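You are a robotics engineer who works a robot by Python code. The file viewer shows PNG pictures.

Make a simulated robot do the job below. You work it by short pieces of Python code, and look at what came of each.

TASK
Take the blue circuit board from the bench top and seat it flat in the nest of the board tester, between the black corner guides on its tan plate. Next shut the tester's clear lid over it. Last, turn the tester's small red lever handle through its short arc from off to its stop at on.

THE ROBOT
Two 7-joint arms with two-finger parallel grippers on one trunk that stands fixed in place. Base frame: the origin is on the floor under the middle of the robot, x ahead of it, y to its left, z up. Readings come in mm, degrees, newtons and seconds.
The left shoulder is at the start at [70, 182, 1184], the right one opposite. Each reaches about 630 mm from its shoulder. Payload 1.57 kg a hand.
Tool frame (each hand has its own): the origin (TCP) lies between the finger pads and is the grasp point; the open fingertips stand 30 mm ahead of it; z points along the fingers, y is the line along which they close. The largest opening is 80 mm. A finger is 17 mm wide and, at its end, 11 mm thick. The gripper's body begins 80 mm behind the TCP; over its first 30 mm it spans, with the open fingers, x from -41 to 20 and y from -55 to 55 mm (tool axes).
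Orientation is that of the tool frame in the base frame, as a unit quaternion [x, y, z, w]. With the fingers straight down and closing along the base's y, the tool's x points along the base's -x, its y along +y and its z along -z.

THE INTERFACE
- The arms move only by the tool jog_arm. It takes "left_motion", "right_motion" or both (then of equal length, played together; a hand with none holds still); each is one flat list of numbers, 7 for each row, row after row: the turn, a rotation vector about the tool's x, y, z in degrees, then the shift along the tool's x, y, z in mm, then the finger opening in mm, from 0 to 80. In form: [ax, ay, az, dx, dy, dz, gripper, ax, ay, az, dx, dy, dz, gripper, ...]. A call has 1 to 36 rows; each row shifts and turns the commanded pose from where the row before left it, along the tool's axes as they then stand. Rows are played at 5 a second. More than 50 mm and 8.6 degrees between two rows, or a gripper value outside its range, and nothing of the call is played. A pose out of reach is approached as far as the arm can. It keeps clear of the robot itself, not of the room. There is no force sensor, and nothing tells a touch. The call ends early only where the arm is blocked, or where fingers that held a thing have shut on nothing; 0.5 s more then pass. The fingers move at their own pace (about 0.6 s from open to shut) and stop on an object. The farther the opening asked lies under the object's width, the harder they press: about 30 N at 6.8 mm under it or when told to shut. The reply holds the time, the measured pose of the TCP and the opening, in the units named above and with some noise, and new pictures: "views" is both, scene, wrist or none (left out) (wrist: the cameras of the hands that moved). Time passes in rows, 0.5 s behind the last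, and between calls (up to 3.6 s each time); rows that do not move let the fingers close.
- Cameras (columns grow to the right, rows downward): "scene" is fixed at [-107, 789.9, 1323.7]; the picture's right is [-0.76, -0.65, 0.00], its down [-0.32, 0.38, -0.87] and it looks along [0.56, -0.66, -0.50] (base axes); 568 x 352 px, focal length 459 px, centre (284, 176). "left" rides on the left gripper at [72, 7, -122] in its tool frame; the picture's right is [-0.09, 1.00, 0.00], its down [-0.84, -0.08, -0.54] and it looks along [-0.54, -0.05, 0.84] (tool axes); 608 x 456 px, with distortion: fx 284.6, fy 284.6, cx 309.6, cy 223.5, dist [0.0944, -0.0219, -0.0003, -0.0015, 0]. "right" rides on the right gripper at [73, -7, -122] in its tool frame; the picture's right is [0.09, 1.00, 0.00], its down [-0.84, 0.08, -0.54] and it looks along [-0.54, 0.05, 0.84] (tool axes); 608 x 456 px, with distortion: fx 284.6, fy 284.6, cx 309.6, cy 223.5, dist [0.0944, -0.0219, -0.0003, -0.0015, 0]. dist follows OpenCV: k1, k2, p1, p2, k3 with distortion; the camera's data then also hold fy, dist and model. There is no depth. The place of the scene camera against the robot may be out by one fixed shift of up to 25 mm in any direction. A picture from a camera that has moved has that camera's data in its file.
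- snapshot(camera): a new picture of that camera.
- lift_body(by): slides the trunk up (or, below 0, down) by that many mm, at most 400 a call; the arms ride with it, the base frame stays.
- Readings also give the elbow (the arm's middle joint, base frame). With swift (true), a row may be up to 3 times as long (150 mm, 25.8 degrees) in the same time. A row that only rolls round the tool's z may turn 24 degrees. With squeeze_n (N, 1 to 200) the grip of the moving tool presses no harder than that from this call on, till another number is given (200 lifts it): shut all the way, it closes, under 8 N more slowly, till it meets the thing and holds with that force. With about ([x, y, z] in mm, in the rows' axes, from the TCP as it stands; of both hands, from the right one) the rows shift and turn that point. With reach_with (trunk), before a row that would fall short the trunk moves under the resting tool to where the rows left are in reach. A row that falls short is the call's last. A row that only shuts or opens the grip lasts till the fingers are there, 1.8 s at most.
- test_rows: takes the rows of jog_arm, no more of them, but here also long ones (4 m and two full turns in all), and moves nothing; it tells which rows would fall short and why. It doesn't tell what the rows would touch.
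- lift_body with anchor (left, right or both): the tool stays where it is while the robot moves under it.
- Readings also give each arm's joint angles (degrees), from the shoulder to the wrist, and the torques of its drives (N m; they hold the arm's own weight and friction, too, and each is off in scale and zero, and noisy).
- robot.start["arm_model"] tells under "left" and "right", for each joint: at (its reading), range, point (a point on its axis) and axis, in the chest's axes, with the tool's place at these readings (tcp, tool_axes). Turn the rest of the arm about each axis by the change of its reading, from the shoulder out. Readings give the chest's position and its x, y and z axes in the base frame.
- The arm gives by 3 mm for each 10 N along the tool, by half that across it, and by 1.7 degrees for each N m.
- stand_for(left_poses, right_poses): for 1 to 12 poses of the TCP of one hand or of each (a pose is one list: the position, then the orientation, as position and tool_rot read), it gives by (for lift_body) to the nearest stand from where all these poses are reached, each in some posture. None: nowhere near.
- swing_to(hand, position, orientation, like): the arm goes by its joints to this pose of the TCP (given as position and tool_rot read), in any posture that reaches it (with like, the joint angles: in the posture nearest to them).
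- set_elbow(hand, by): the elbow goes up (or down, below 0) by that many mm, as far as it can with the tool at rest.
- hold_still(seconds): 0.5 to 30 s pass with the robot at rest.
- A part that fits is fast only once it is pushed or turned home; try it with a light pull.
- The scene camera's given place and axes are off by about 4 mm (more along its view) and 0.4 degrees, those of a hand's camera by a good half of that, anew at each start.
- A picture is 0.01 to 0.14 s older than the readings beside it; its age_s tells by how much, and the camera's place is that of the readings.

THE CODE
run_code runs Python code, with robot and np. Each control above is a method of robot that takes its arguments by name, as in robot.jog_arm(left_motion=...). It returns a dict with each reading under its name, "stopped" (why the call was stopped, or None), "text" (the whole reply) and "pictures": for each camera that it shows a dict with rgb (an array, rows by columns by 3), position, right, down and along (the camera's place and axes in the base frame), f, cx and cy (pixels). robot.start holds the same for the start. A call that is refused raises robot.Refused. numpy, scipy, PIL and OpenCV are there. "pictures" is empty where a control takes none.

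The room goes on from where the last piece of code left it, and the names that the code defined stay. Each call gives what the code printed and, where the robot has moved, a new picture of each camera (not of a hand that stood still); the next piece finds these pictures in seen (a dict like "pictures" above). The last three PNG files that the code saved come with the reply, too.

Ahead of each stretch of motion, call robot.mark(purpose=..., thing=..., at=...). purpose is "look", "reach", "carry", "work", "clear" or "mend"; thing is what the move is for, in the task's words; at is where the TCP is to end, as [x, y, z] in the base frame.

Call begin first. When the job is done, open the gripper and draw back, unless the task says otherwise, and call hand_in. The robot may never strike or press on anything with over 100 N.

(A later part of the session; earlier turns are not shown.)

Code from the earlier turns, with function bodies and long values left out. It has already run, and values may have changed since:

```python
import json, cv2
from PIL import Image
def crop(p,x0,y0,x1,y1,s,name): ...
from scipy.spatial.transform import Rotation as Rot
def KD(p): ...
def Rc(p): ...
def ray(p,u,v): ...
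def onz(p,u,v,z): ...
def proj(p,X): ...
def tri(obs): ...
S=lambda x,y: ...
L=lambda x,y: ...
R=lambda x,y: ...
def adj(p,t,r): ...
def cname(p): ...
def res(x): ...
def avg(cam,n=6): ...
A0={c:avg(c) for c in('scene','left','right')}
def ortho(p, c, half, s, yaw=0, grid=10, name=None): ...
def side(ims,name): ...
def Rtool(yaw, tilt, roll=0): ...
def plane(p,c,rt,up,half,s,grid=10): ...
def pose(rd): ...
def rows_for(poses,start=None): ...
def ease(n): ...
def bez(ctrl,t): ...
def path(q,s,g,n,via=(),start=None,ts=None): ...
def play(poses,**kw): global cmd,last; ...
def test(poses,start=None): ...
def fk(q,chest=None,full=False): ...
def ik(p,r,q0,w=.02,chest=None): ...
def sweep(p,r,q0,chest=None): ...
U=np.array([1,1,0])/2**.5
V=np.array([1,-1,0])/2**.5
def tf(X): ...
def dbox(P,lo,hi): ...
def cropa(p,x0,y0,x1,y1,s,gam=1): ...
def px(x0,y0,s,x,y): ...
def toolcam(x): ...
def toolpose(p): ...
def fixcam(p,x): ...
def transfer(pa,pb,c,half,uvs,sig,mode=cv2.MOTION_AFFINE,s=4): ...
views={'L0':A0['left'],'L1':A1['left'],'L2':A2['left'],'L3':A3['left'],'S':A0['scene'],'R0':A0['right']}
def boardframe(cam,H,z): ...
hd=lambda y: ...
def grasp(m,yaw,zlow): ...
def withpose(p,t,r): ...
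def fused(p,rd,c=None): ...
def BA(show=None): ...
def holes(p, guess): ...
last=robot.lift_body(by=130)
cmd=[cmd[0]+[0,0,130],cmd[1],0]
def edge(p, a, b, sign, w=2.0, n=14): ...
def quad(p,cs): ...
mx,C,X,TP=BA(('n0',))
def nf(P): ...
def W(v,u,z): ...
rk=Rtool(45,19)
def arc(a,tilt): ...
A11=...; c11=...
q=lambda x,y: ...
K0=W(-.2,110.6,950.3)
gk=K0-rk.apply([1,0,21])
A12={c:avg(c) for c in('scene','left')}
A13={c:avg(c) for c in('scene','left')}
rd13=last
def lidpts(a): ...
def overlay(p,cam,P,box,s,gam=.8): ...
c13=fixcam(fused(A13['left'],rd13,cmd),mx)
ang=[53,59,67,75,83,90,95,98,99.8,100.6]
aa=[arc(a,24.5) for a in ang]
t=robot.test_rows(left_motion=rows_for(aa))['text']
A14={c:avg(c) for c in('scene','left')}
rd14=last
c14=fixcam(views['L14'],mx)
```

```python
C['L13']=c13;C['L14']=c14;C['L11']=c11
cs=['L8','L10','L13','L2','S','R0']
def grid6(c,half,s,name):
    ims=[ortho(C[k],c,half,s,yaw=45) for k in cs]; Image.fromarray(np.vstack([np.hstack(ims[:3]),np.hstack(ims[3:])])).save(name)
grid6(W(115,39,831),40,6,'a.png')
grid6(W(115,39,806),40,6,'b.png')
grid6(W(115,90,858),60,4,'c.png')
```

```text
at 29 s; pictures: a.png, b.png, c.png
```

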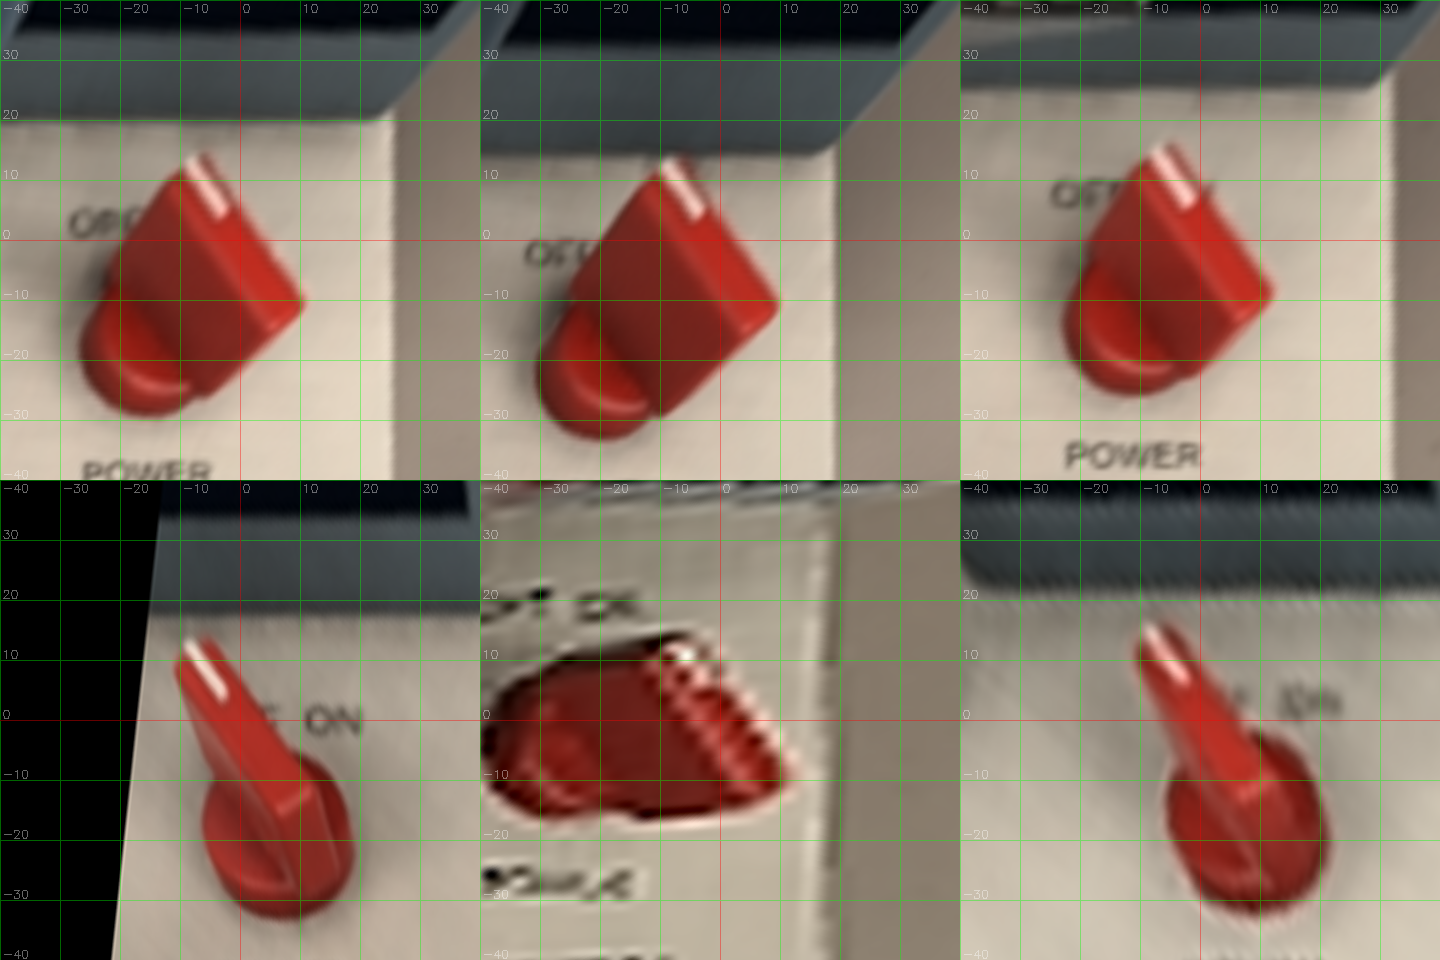

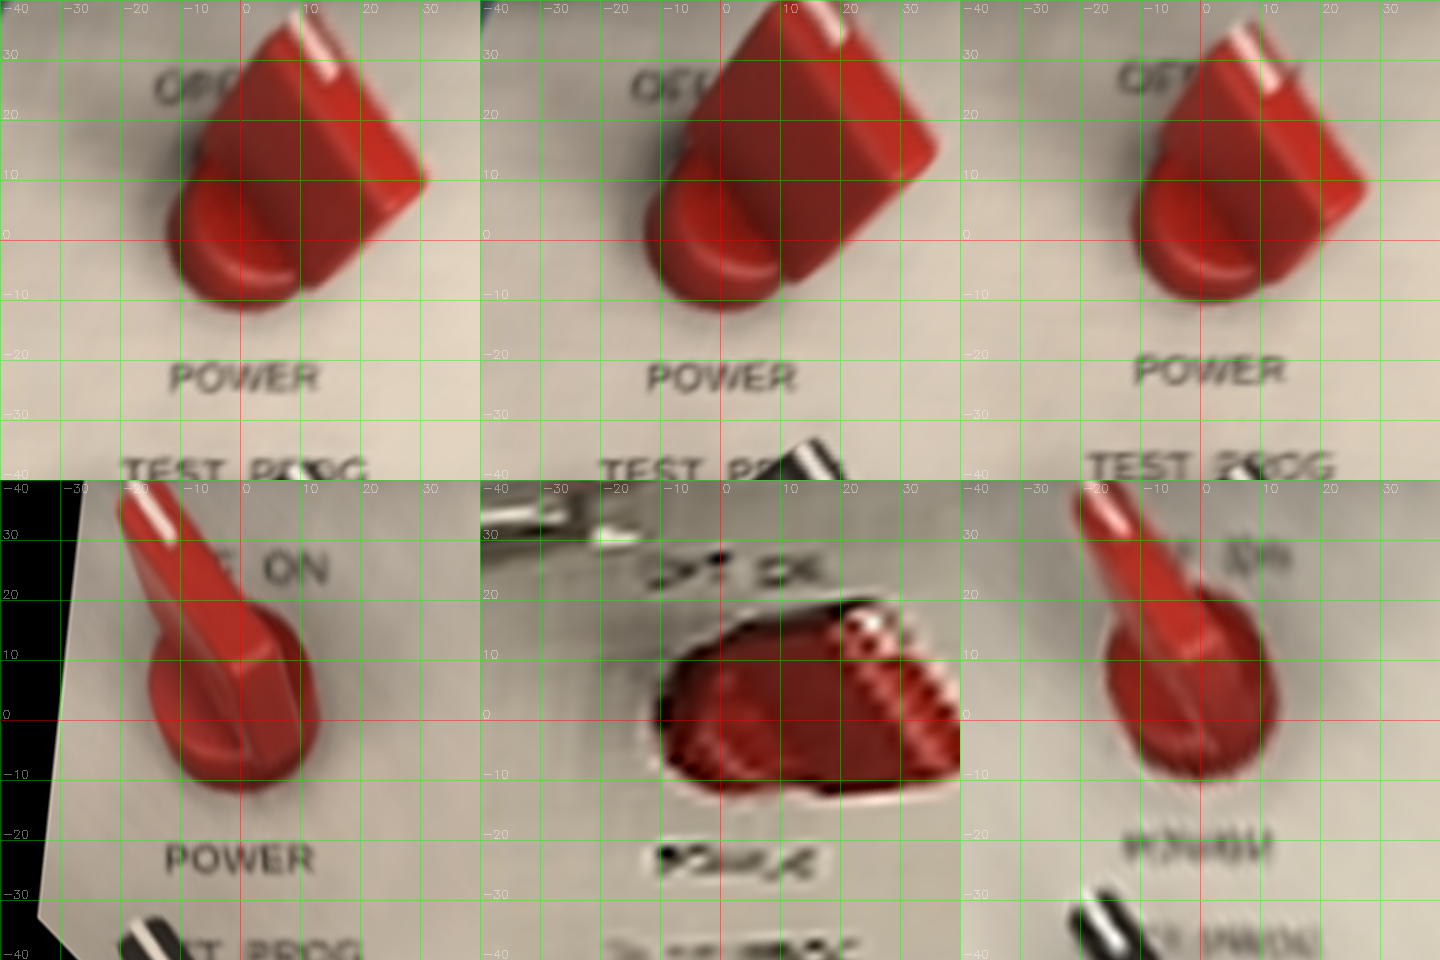

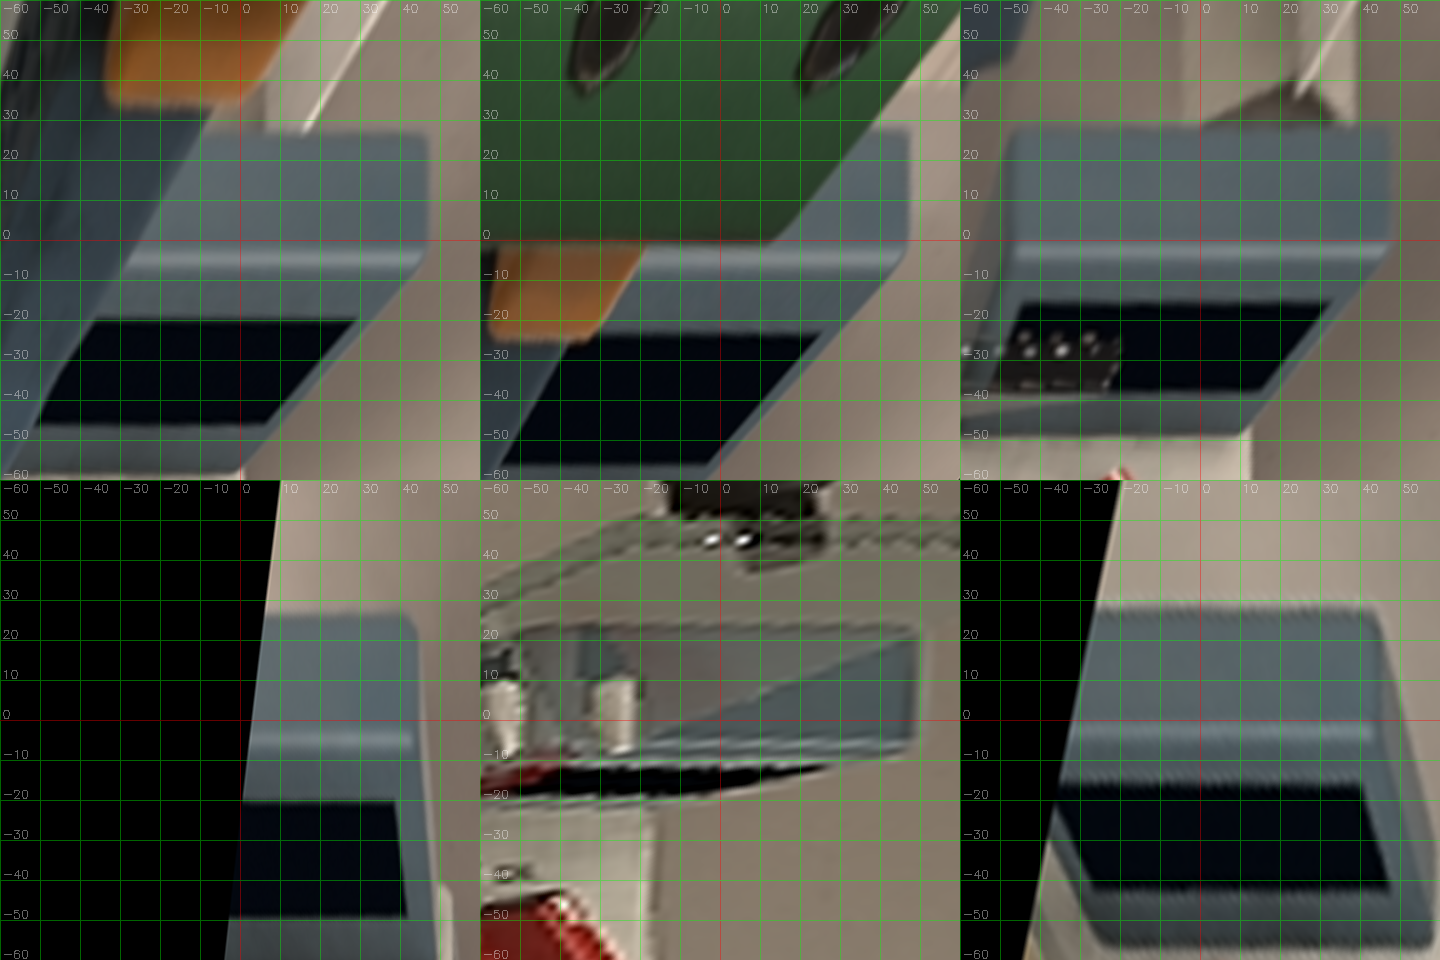

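```python
LV=W(115.4,39.5,823)
def lev(yaw,tilt,g,dz=0):
    r=Rtool(yaw,tilt); return (LV+[0,0,dz]-r.apply([0,0,24]),r,g)
home=cmd[0]+2.0*U+[0,0,-1.0]
for tilt in(0,3,6):
    s0=[home,cmd[1],36]
    pl=lev(75,tilt,28,28)
    pp=path(pl[0],pl[1],28,10,via=[home+[0,0,55],pl[0]+[0,0,50]],start=s0)
    print(tilt);test([(home,cmd[1],36)]+pp+[lev(75,tilt,28)]+[lev(y,tilt,0) for y in range(70,5,-5)]+[lev(10,tilt,20,40)])
print([ (nf(p+r.apply([0,0,30])).round(0)) for p,r,g in pp])
```

```text
0
every row is in reach
3
every row is in reach
6
every row is in reach
[array([ -0., -48., 853.]), array([  3., -46., 863.]), array([ 13., -38., 875.]), array([ 32., -23., 883.]), array([ 57.,  -4., 886.]), array([ 82.,  16., 881.]), array([101.,  31., 871.]), array([111.,  38., 859.]), array([115.,  40., 849.]), array([115.,  40., 845.])]
at 29 s; pictures: scene
```

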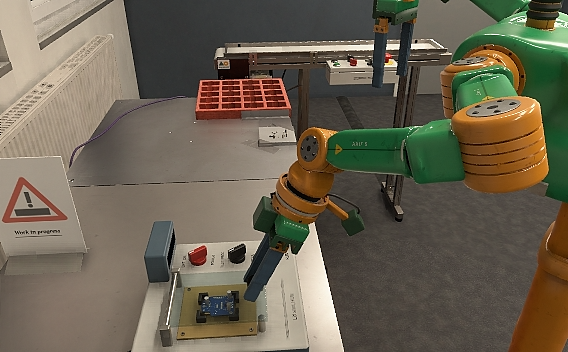

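```python
robot.mark(purpose='work',thing="tester's clear lid",at=[float(v) for v in home])
play([(home,cmd[1],0)])
A15={c:avg(c) for c in('scene','left')}
robot.mark(purpose='clear',thing="tester's clear lid",at=[float(v) for v in home])
play([(home,cmd[1],40)])
A16={c:avg(c) for c in('scene','left')}
Image.fromarray(np.vstack([cropa(A['left'],210,100,410,170,7) for A in(A14,A15,A16)])).save('a.png')
side([cropa(A['scene'],235,290,275,340,12) for A in(A14,A15,A16)],'b.png')
```

```text
stopped None pos [231.7 442.9 874.9] err [ 0.53  0.17 -0.57] rot err [ 0.21 -0.05  0.17] grip 23.6
joints [74.0, 121.9, -95.0, 128.9, 61.1, -57.0, 63.5] torques [-0.06, 0.45, 1.4, 1.7, 1.44, 0.28, -0.03] elbow [-23.0, 378.9, 1138.7] chest [2.6, 6.2, 1113.5]
stopped None pos [230.5 442.1 875. ] err [-0.67 -0.63 -0.47] rot err [ 0.01 -0.14  0.13] grip 39.7
joints [74.0, 121.7, -95.2, 128.3, 61.5, -56.6, 63.0] torques [0.68, 1.69, 2.31, 0.14, -0.42, 0.08, 0.04] elbow [-23.0, 378.9, 1138.7] chest [1.6, 2.6, 1115.1]
at 30 s; pictures: scene, left, a.png, b.png
```

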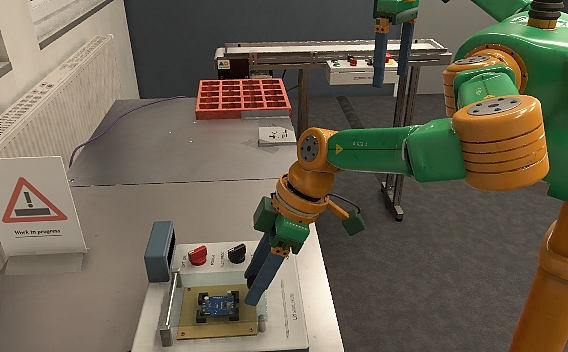

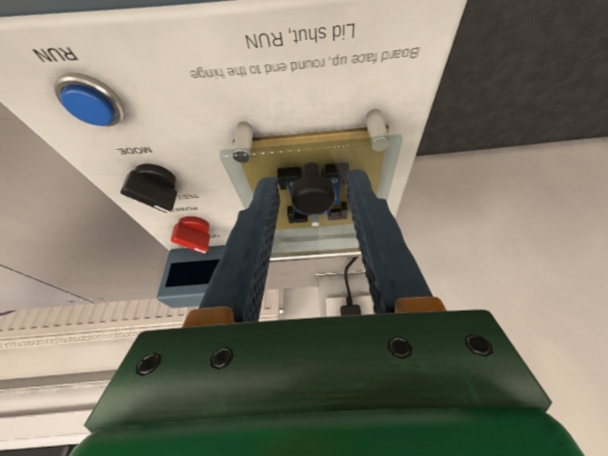

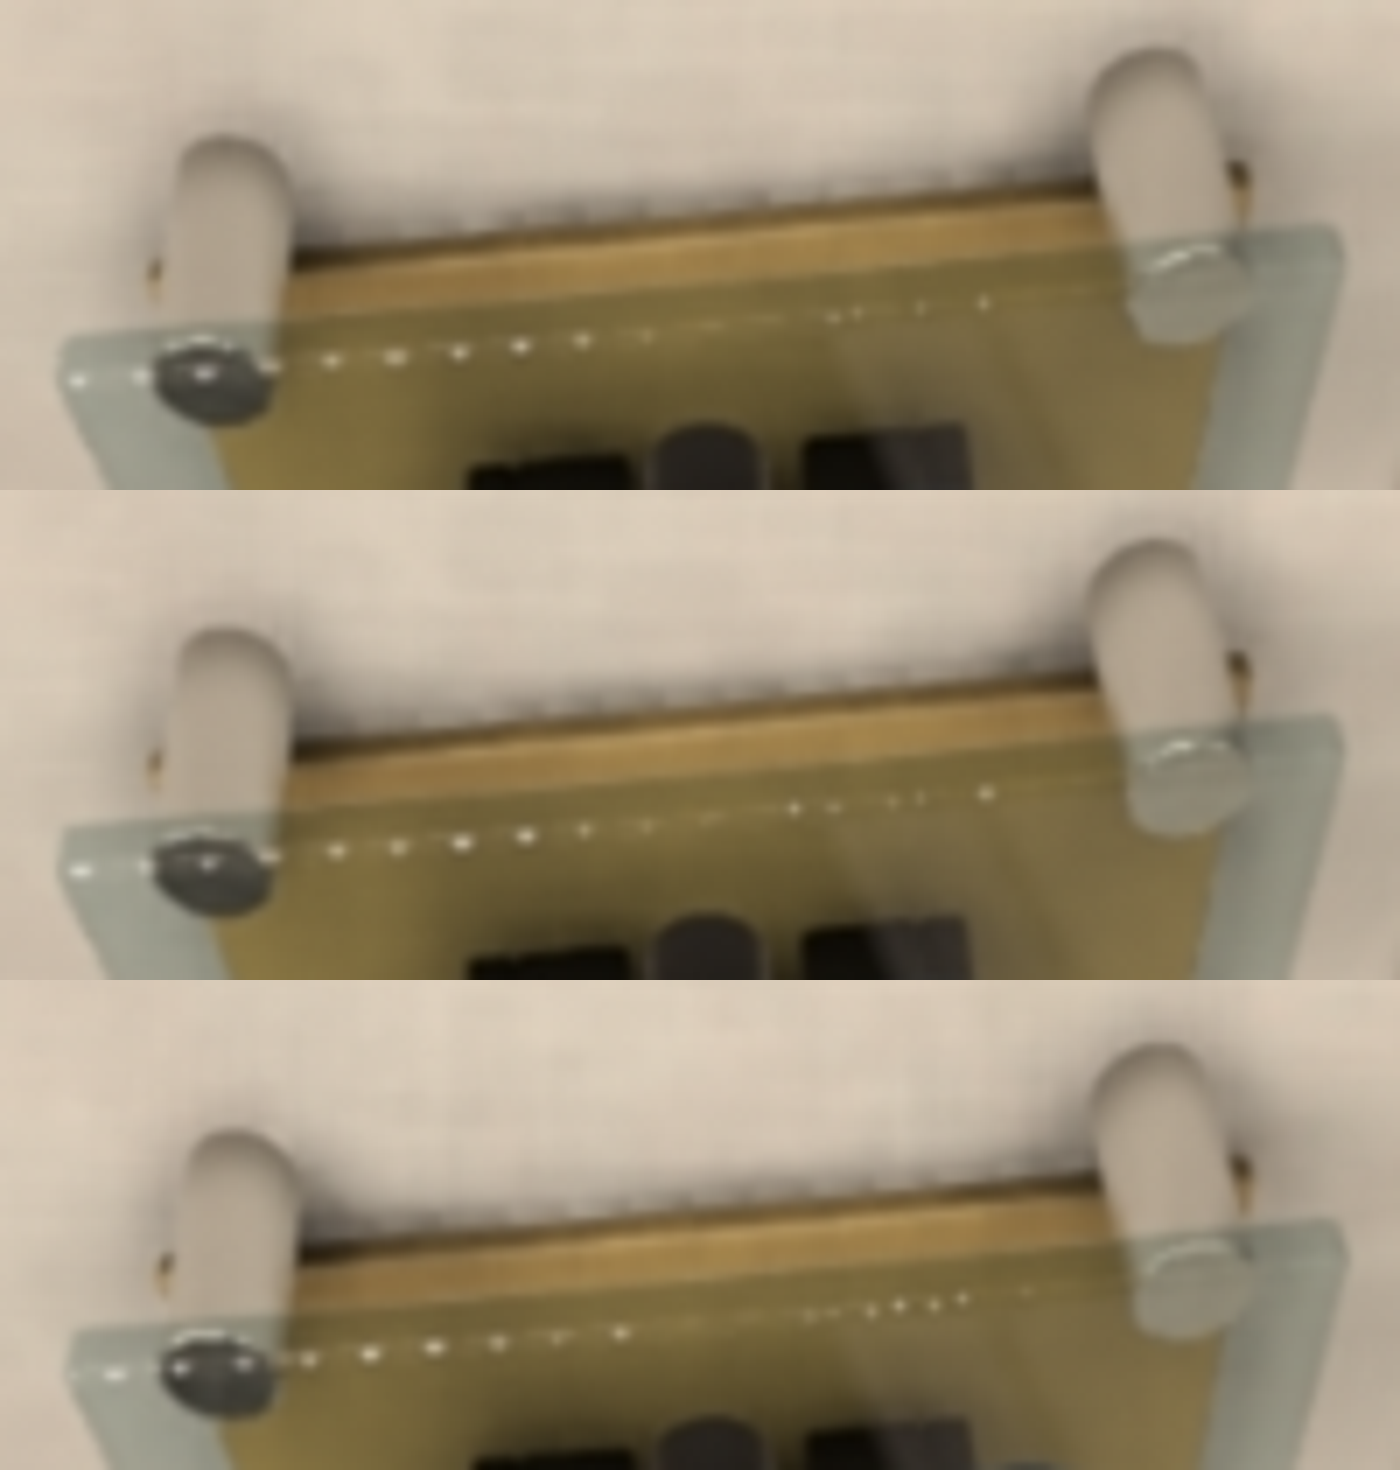

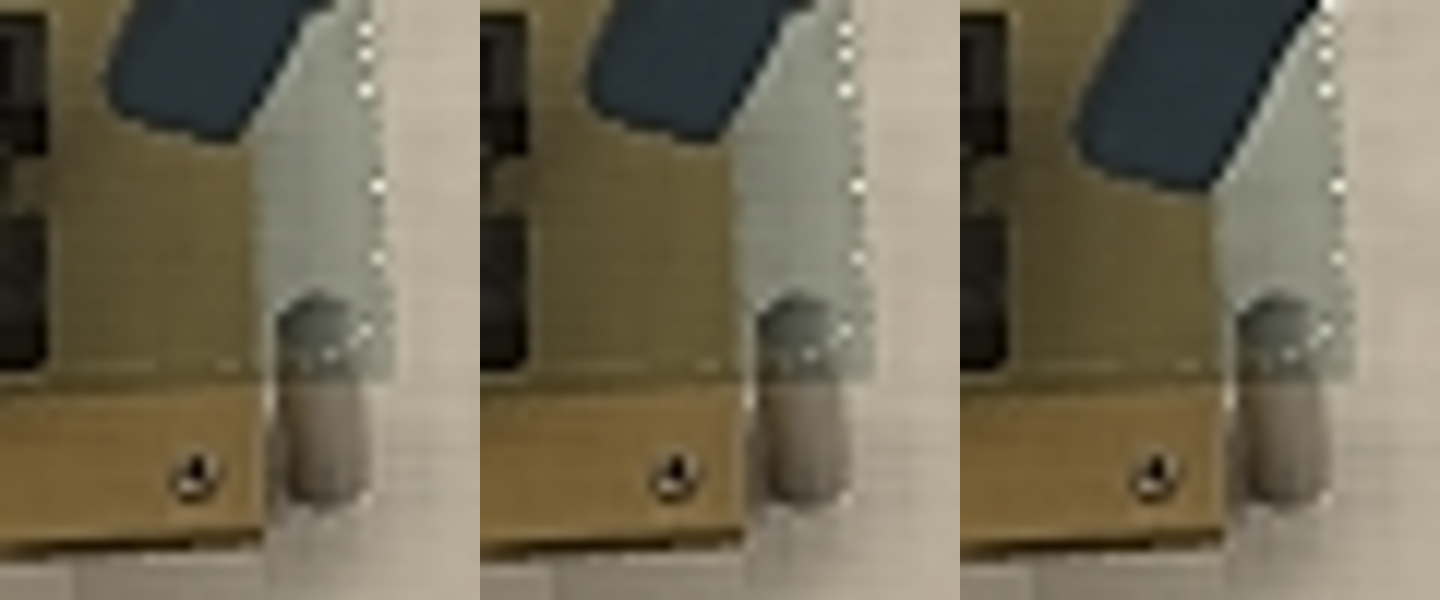

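```python
pl=lev(75,0,28,26)
via=[home+[0,0,45],home+[0,0,65],pl[0]+[0,0,45]]
pp=path(pl[0],pl[1],28,11,via=via)
kn=np.array([W(12*np.cos(a),-54.5+12*np.sin(a),z) for a in np.linspace(0,6.28,24) for z in(855,866)])
cl=[min(dbox(r.inv().apply(kn-p),[-9,g/2,-80],[9,g/2+15,30]),dbox(r.inv().apply(kn-p),[-9,-g/2-15,-80],[9,-g/2,30])) for p,r,g in path(pl[0],pl[1],28,80,via=via)];print(min(cl))
t=robot.test_rows(left_motion=rows_for(pp+[lev(75,0,28)]+[lev(y,0,0) for y in range(70,5,-5)]))['text'];print(t)
if 'every row' in t and min(cl)>5:
    robot.mark(purpose='reach',thing='small red lever handle',at=[float(v) for v in lev(75,0,0)[0]])
    play(pp)
    A17={c:avg(c) for c in('scene','left')}; rd17=last
    views['L17']=fused(A17['left'],rd17,cmd); c17=fixcam(withpose(A17['left'],cmd[0],cmd[1]),mx)
    side([ortho(c17,[LV[0],LV[1],z],40,9,yaw=75) for z in(831.5,806)],'a.png')
```

```text
6.210523518897448
every row is in reach
stopped None pos [383.2 430.7 873.9] err [-0.42 -1.    0.9 ] rot err [-0.14  0.18 -0.27] grip 29.4
joints [76.4, 61.8, -73.8, 50.4, 82.5, -89.2, 62.5] torques [7.76, 1.42, 1.5, 0.2, -0.11, 0.05, 0.02] elbow [188.2, 365.2, 1090.4] chest [3.9, 3.9, 1114.6]
at 33 s; pictures: scene, left, a.png
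```

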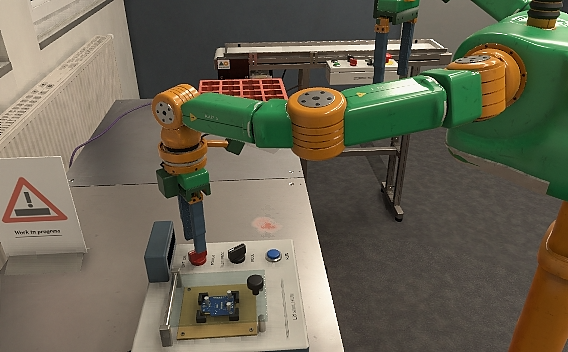

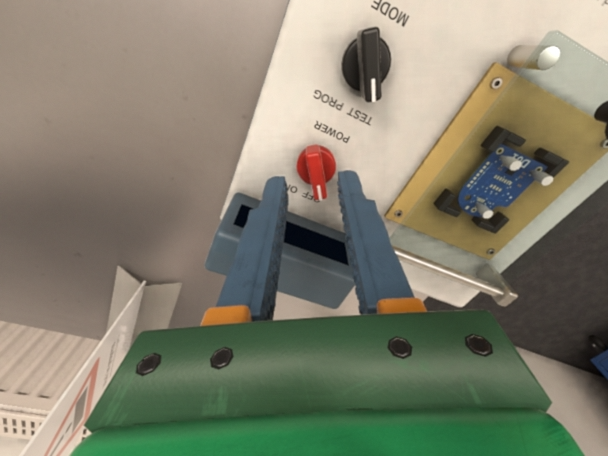

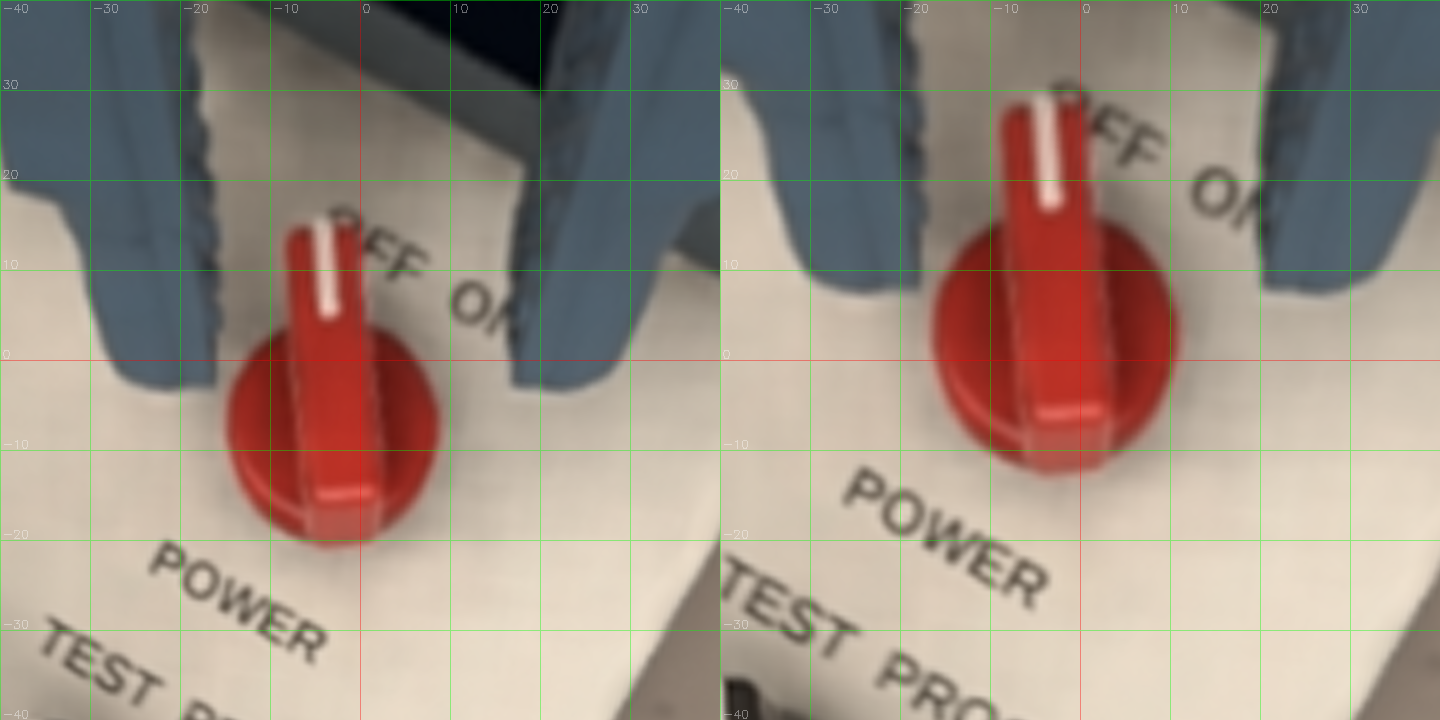

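```python
d=np.abs(A17['scene']['rgb']-A0['scene']['rgb'])*3
side([cropa({'rgb':d},120,210,330,352,4),cropa(A17['scene'],120,210,330,352,4)],'a.png')
side([ortho(c,W(60,0,812),120,3,yaw=45,grid=20) for c in(C['L8'],c17)],'b.png')
side([ortho(c,W(115,6,831.5),55,5,yaw=75) for c in(C['L8'],C['L2'],c17)],'c.png')
print(toolpose(A17['left'])[0],(toolpose(A17['left'])[1]*cmd[1].inv()).as_rotvec(degrees=True))
```

```text
[383.95 431.17 874.64] [-0.23  0.19 -0.18]
at 33 s; pictures: a.png, b.png, c.png
```

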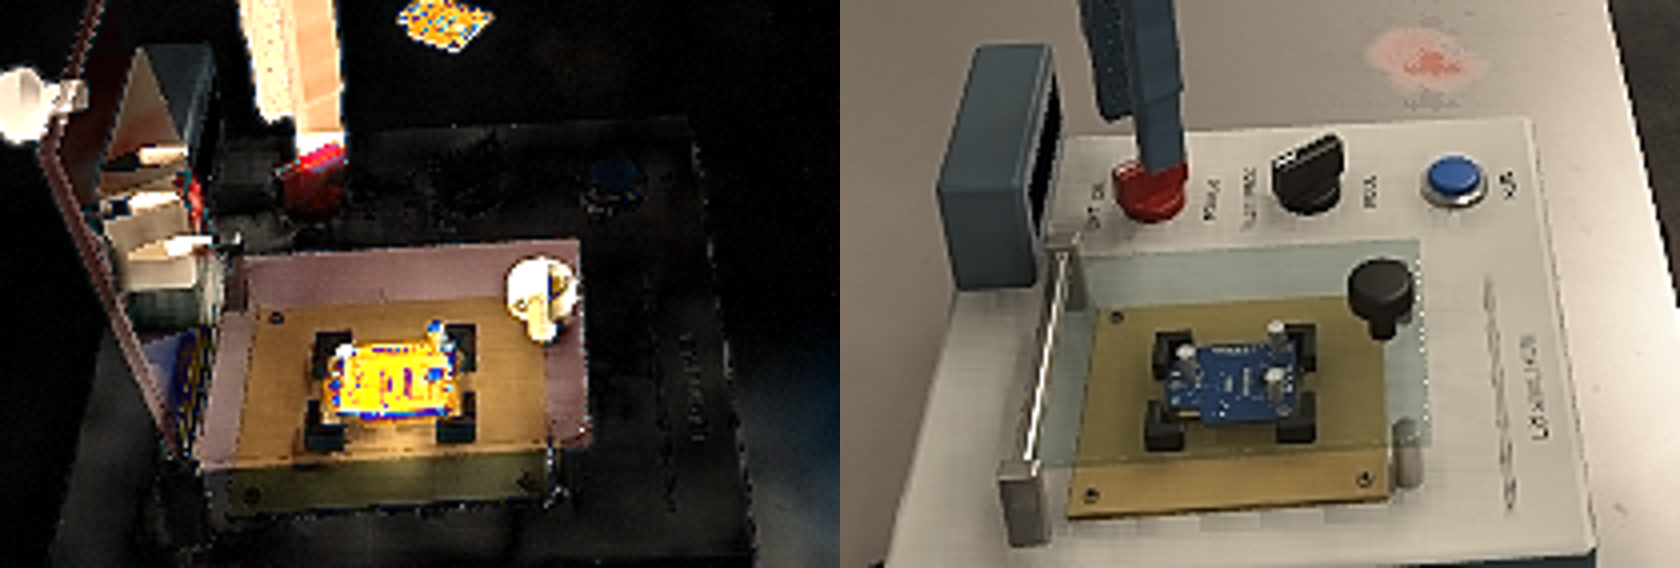

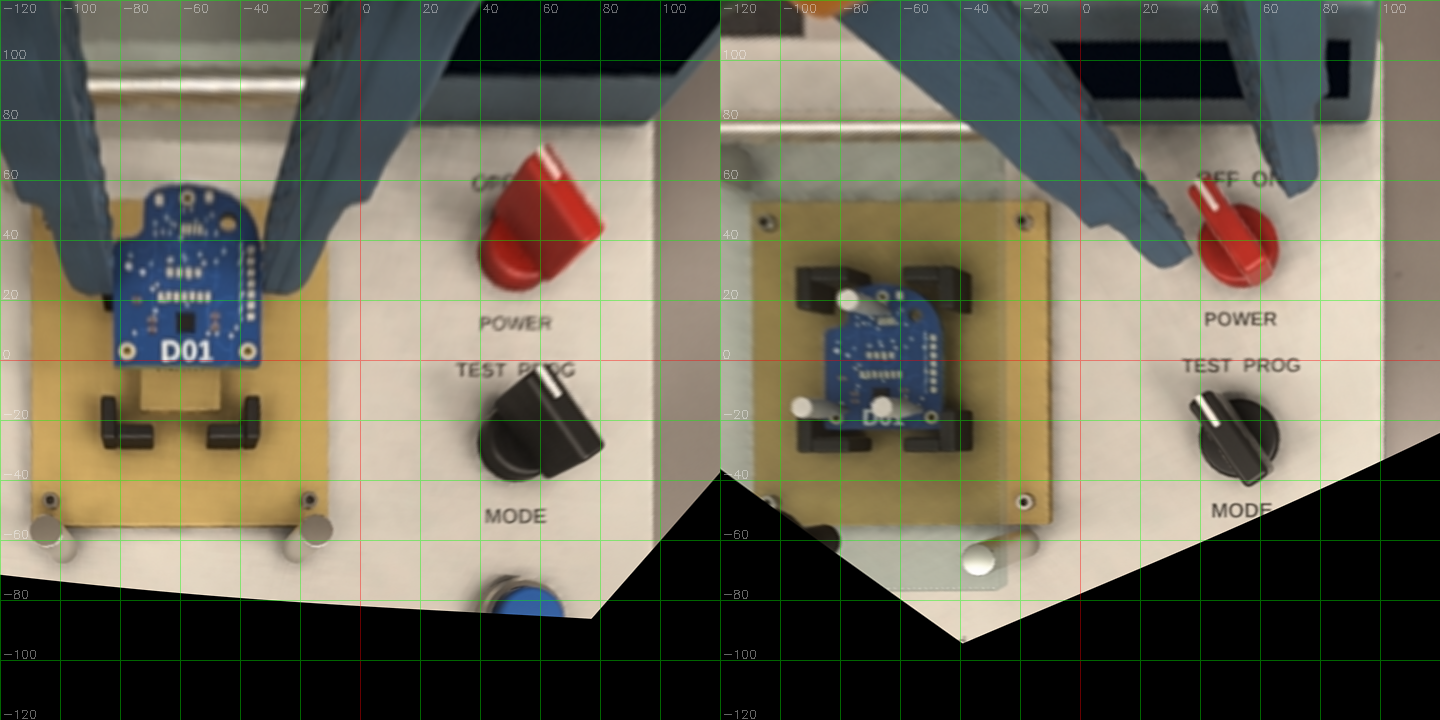

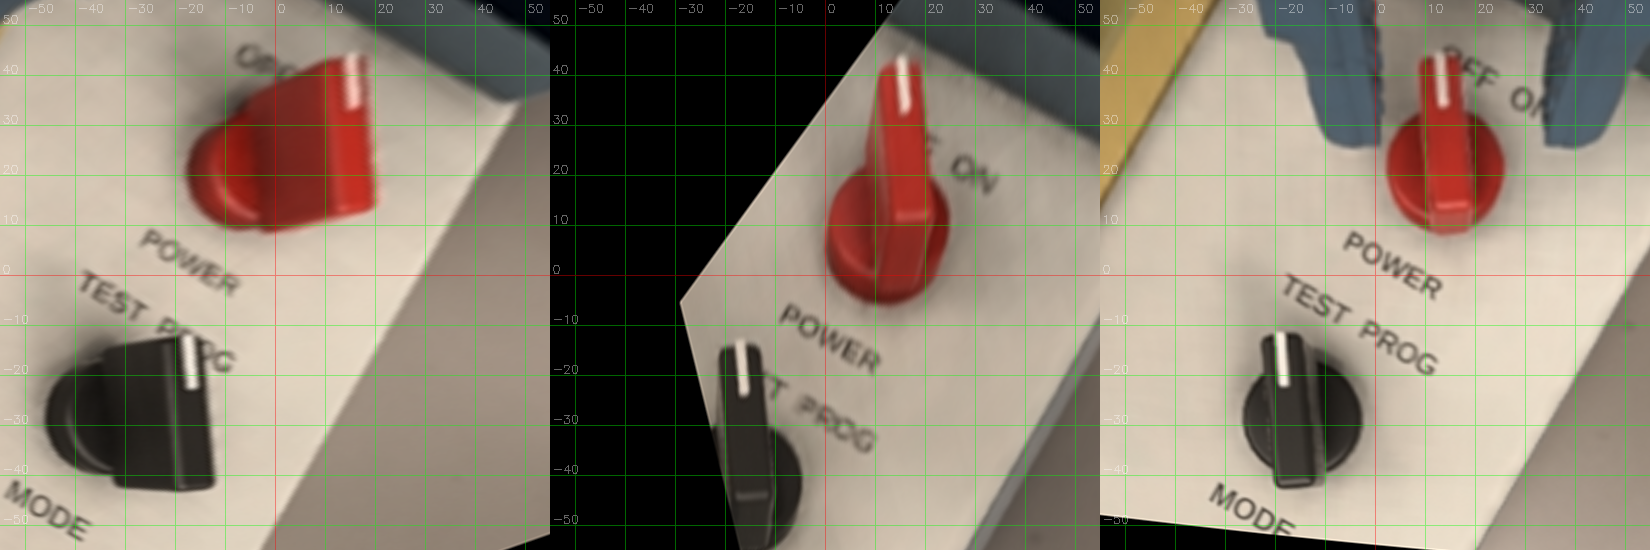

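```python
LV=LV+2.9*hd(165)+.3*hd(75)+[0,0,-.5]
g=lev(79.5,0,20)
robot.mark(purpose='reach',thing='small red lever handle',at=[float(v) for v in g[0]])
play(path(*g,4)+[lev(79.5,0,0)],squeeze_n=22)
A18={c:avg(c) for c in('scene','left')}; rd18=last
c18=fixcam(withpose(A18['left'],cmd[0],cmd[1]),mx)
side([ortho(c18,[LV[0],LV[1],z],40,9,yaw=79.5) for z in(831.5,806)],'a.png')
test([lev(79.5-71*t,0,0) for t in ease(10)])
```

```text
stopped None pos [381.7 432.5 848.3] err [ 0.8  -0.24  1.8 ] rot err [-0.07  0.09 -0.05] grip 8.9
joints [71.6, 61.3, -73.5, 48.9, 83.3, -84.4, 66.1] torques [6.72, 1.34, 1.38, -0.06, 0.04, -0.18, -0.06] elbow [188.2, 363.9, 1077.9] chest [1.8, 1.8, 1114.6]
every row is in reach
at 35 s; pictures: scene, left, a.png
```

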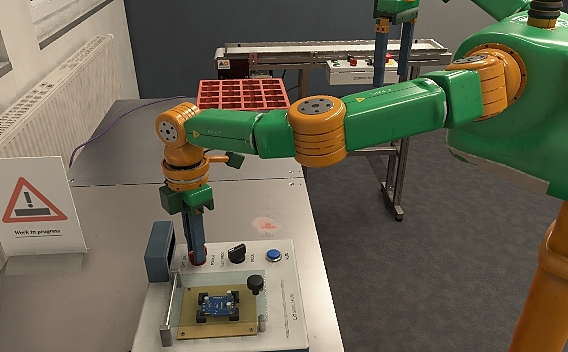

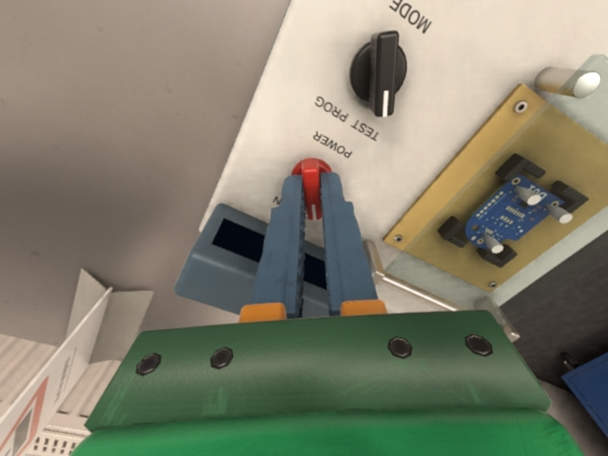

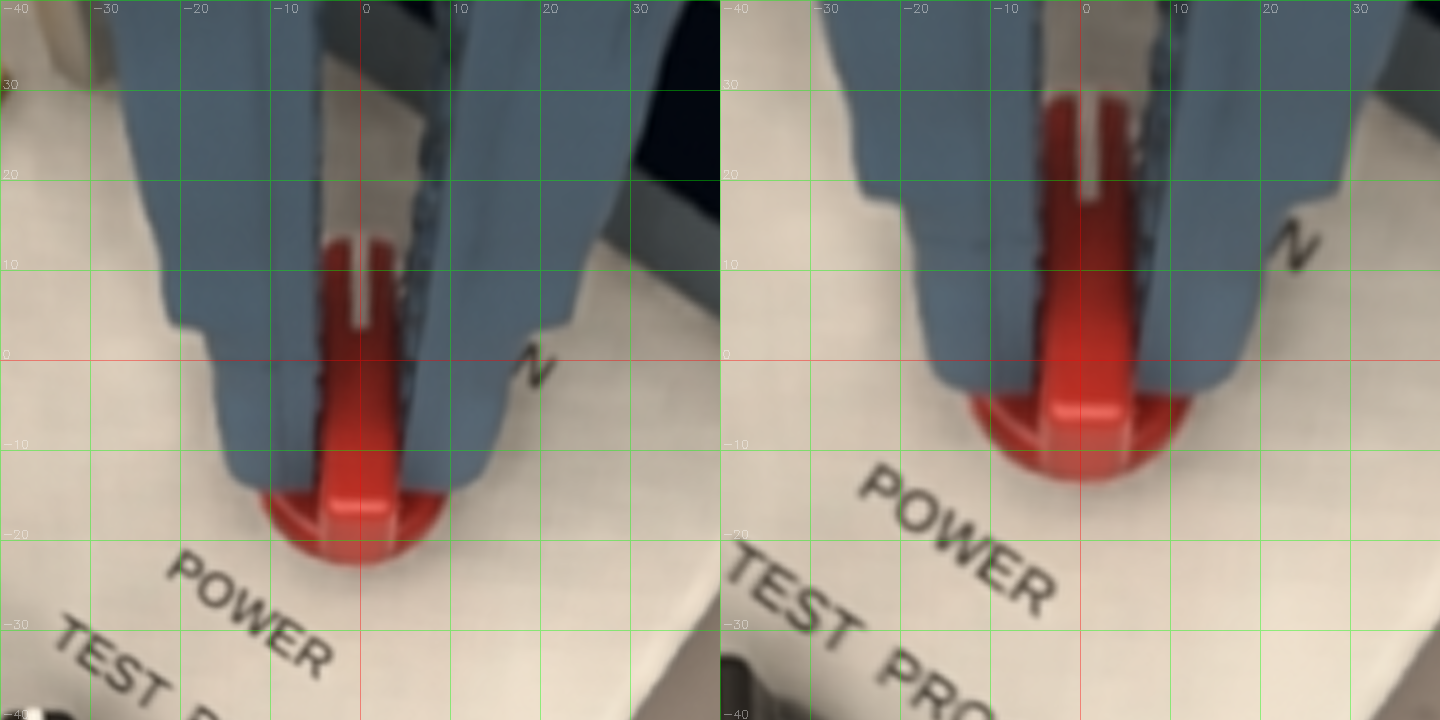

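```python
ax=LV-.9*hd(79.5); p_start=cmd[0].copy()
def turn(a,g=0,dz=0):
    return (ax+Rot.from_euler('z',-a,degrees=True).apply(p_start-ax)+[0,0,dz],Rtool(79.5-a,0),g)
robot.mark(purpose='work',thing='small red lever handle',at=[float(v) for v in turn(71)[0]])
play([turn(a) for a in(3,9,17,25,33,41,49,57,63,67,70,71)])
A19={c:avg(c) for c in('scene','left')}; rd19=last
c19=fixcam(withpose(A19['left'],cmd[0],pose(last)[1]),mx)
side([ortho(c19,[ax[0],ax[1],831.5],40,9,yaw=8.5),ortho(c19,[ax[0],ax[1],806],60,6,yaw=45)],'a.png')
side([cropa(A['scene'],135,210,235,300,7) for A in(A18,A19)],'b.png')
```

```text
stopped None pos [382.6 431.4 847.1] err [ 0.97 -0.59  0.6 ] rot err [-0.01  0.11  0.45] grip 9.0
joints [70.6, 60.8, -71.4, 48.6, 82.0, -85.0, -4.5] torques [6.65, 1.93, 0.77, -0.1, -0.95, -0.4, -0.59] elbow [192.0, 360.1, 1079.3] chest [3.7, 1.1, 1114.8]
at 38 s; pictures: scene, left, a.png, b.png
```

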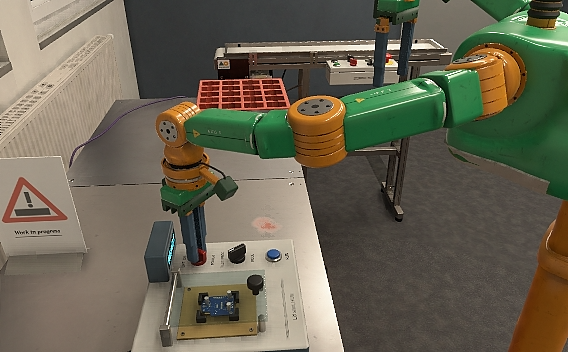

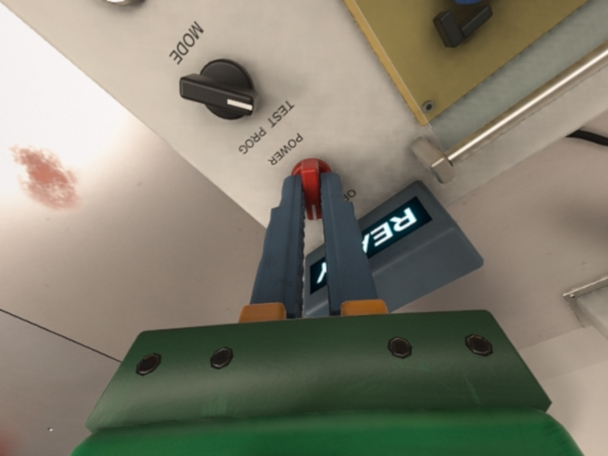

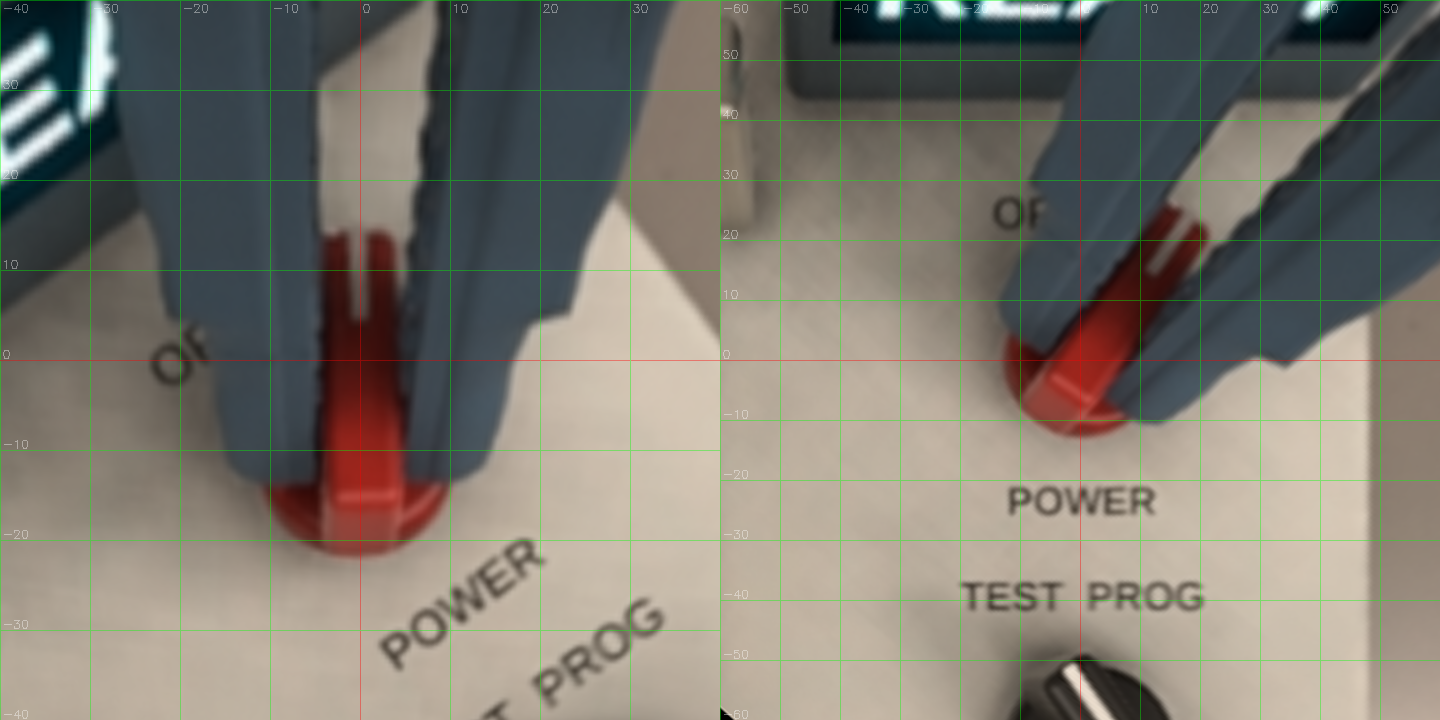

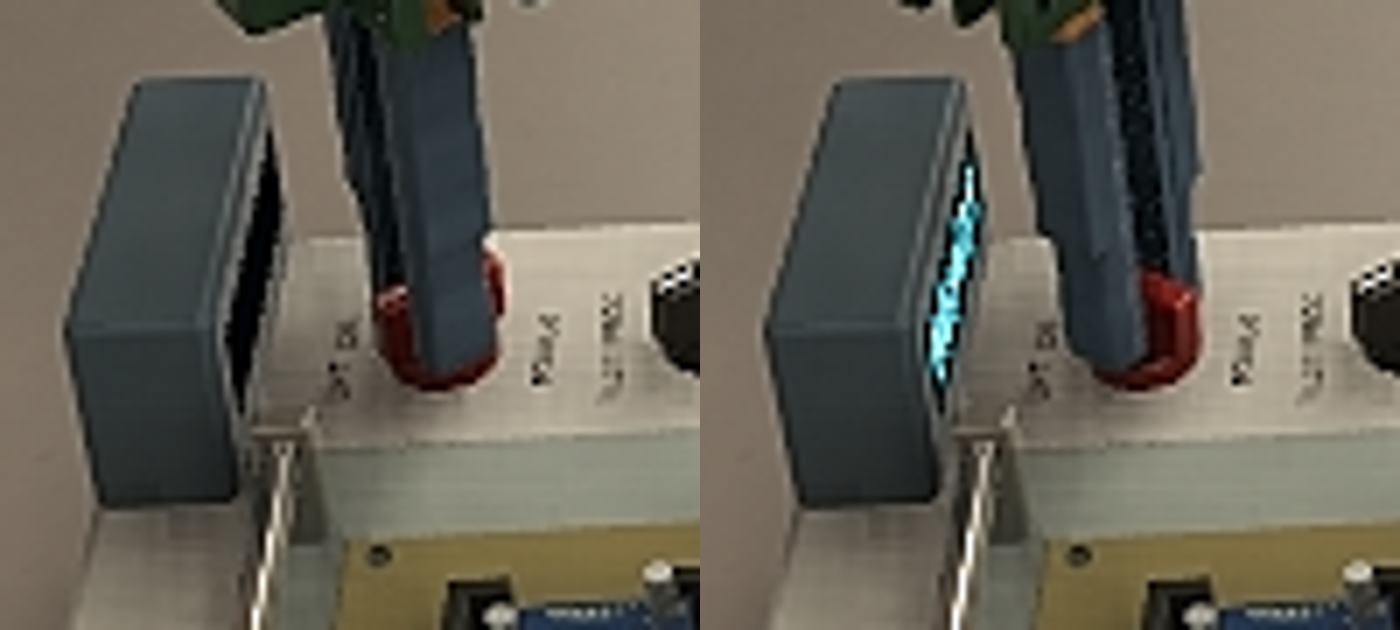

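```python
end=cmd[0]-30*U+20*V+[0,0,105]
s0=[cmd[0],cmd[1],26]
pp=[(cmd[0],cmd[1],26)]+path(end,cmd[1],50,8,via=[cmd[0]+[0,0,75]],start=s0)
t=robot.test_rows(left_motion=rows_for(pp))['text'];print(t)
if 'every row' in t:
    robot.mark(purpose='clear',thing='small red lever handle',at=[float(v) for v in end])
    play(pp)
    A20={c:avg(c) for c in('scene','left')}
    c20=fixcam(fused(A20['left'],last,cmd),mx)
    side([ortho(c20,W(115,10,831.5),60,6,yaw=45),ortho(c20,[ax[0],ax[1],831.5],30,12,yaw=10,grid=5)],'a.png')
    Image.fromarray(cropa(A20['scene'],125,205,325,352,7)).save('b.png')
```

```text
every row is in reach
stopped None pos [374.4 396.8 952.5] err [-0.16  0.16  1.  ] rot err [ 0.24 -0.1  -0.12] grip 48.9
joints [87.3, 67.0, -71.6, 69.2, 82.8, -104.2, 9.4] torques [8.02, -0.08, 2.01, 0.1, 0.09, -0.07, -0.07] elbow [170.2, 375.5, 1115.5] chest [3.4, 1.5, 1114.2]
at 40 s; pictures: scene, left, a.png, b.png
```

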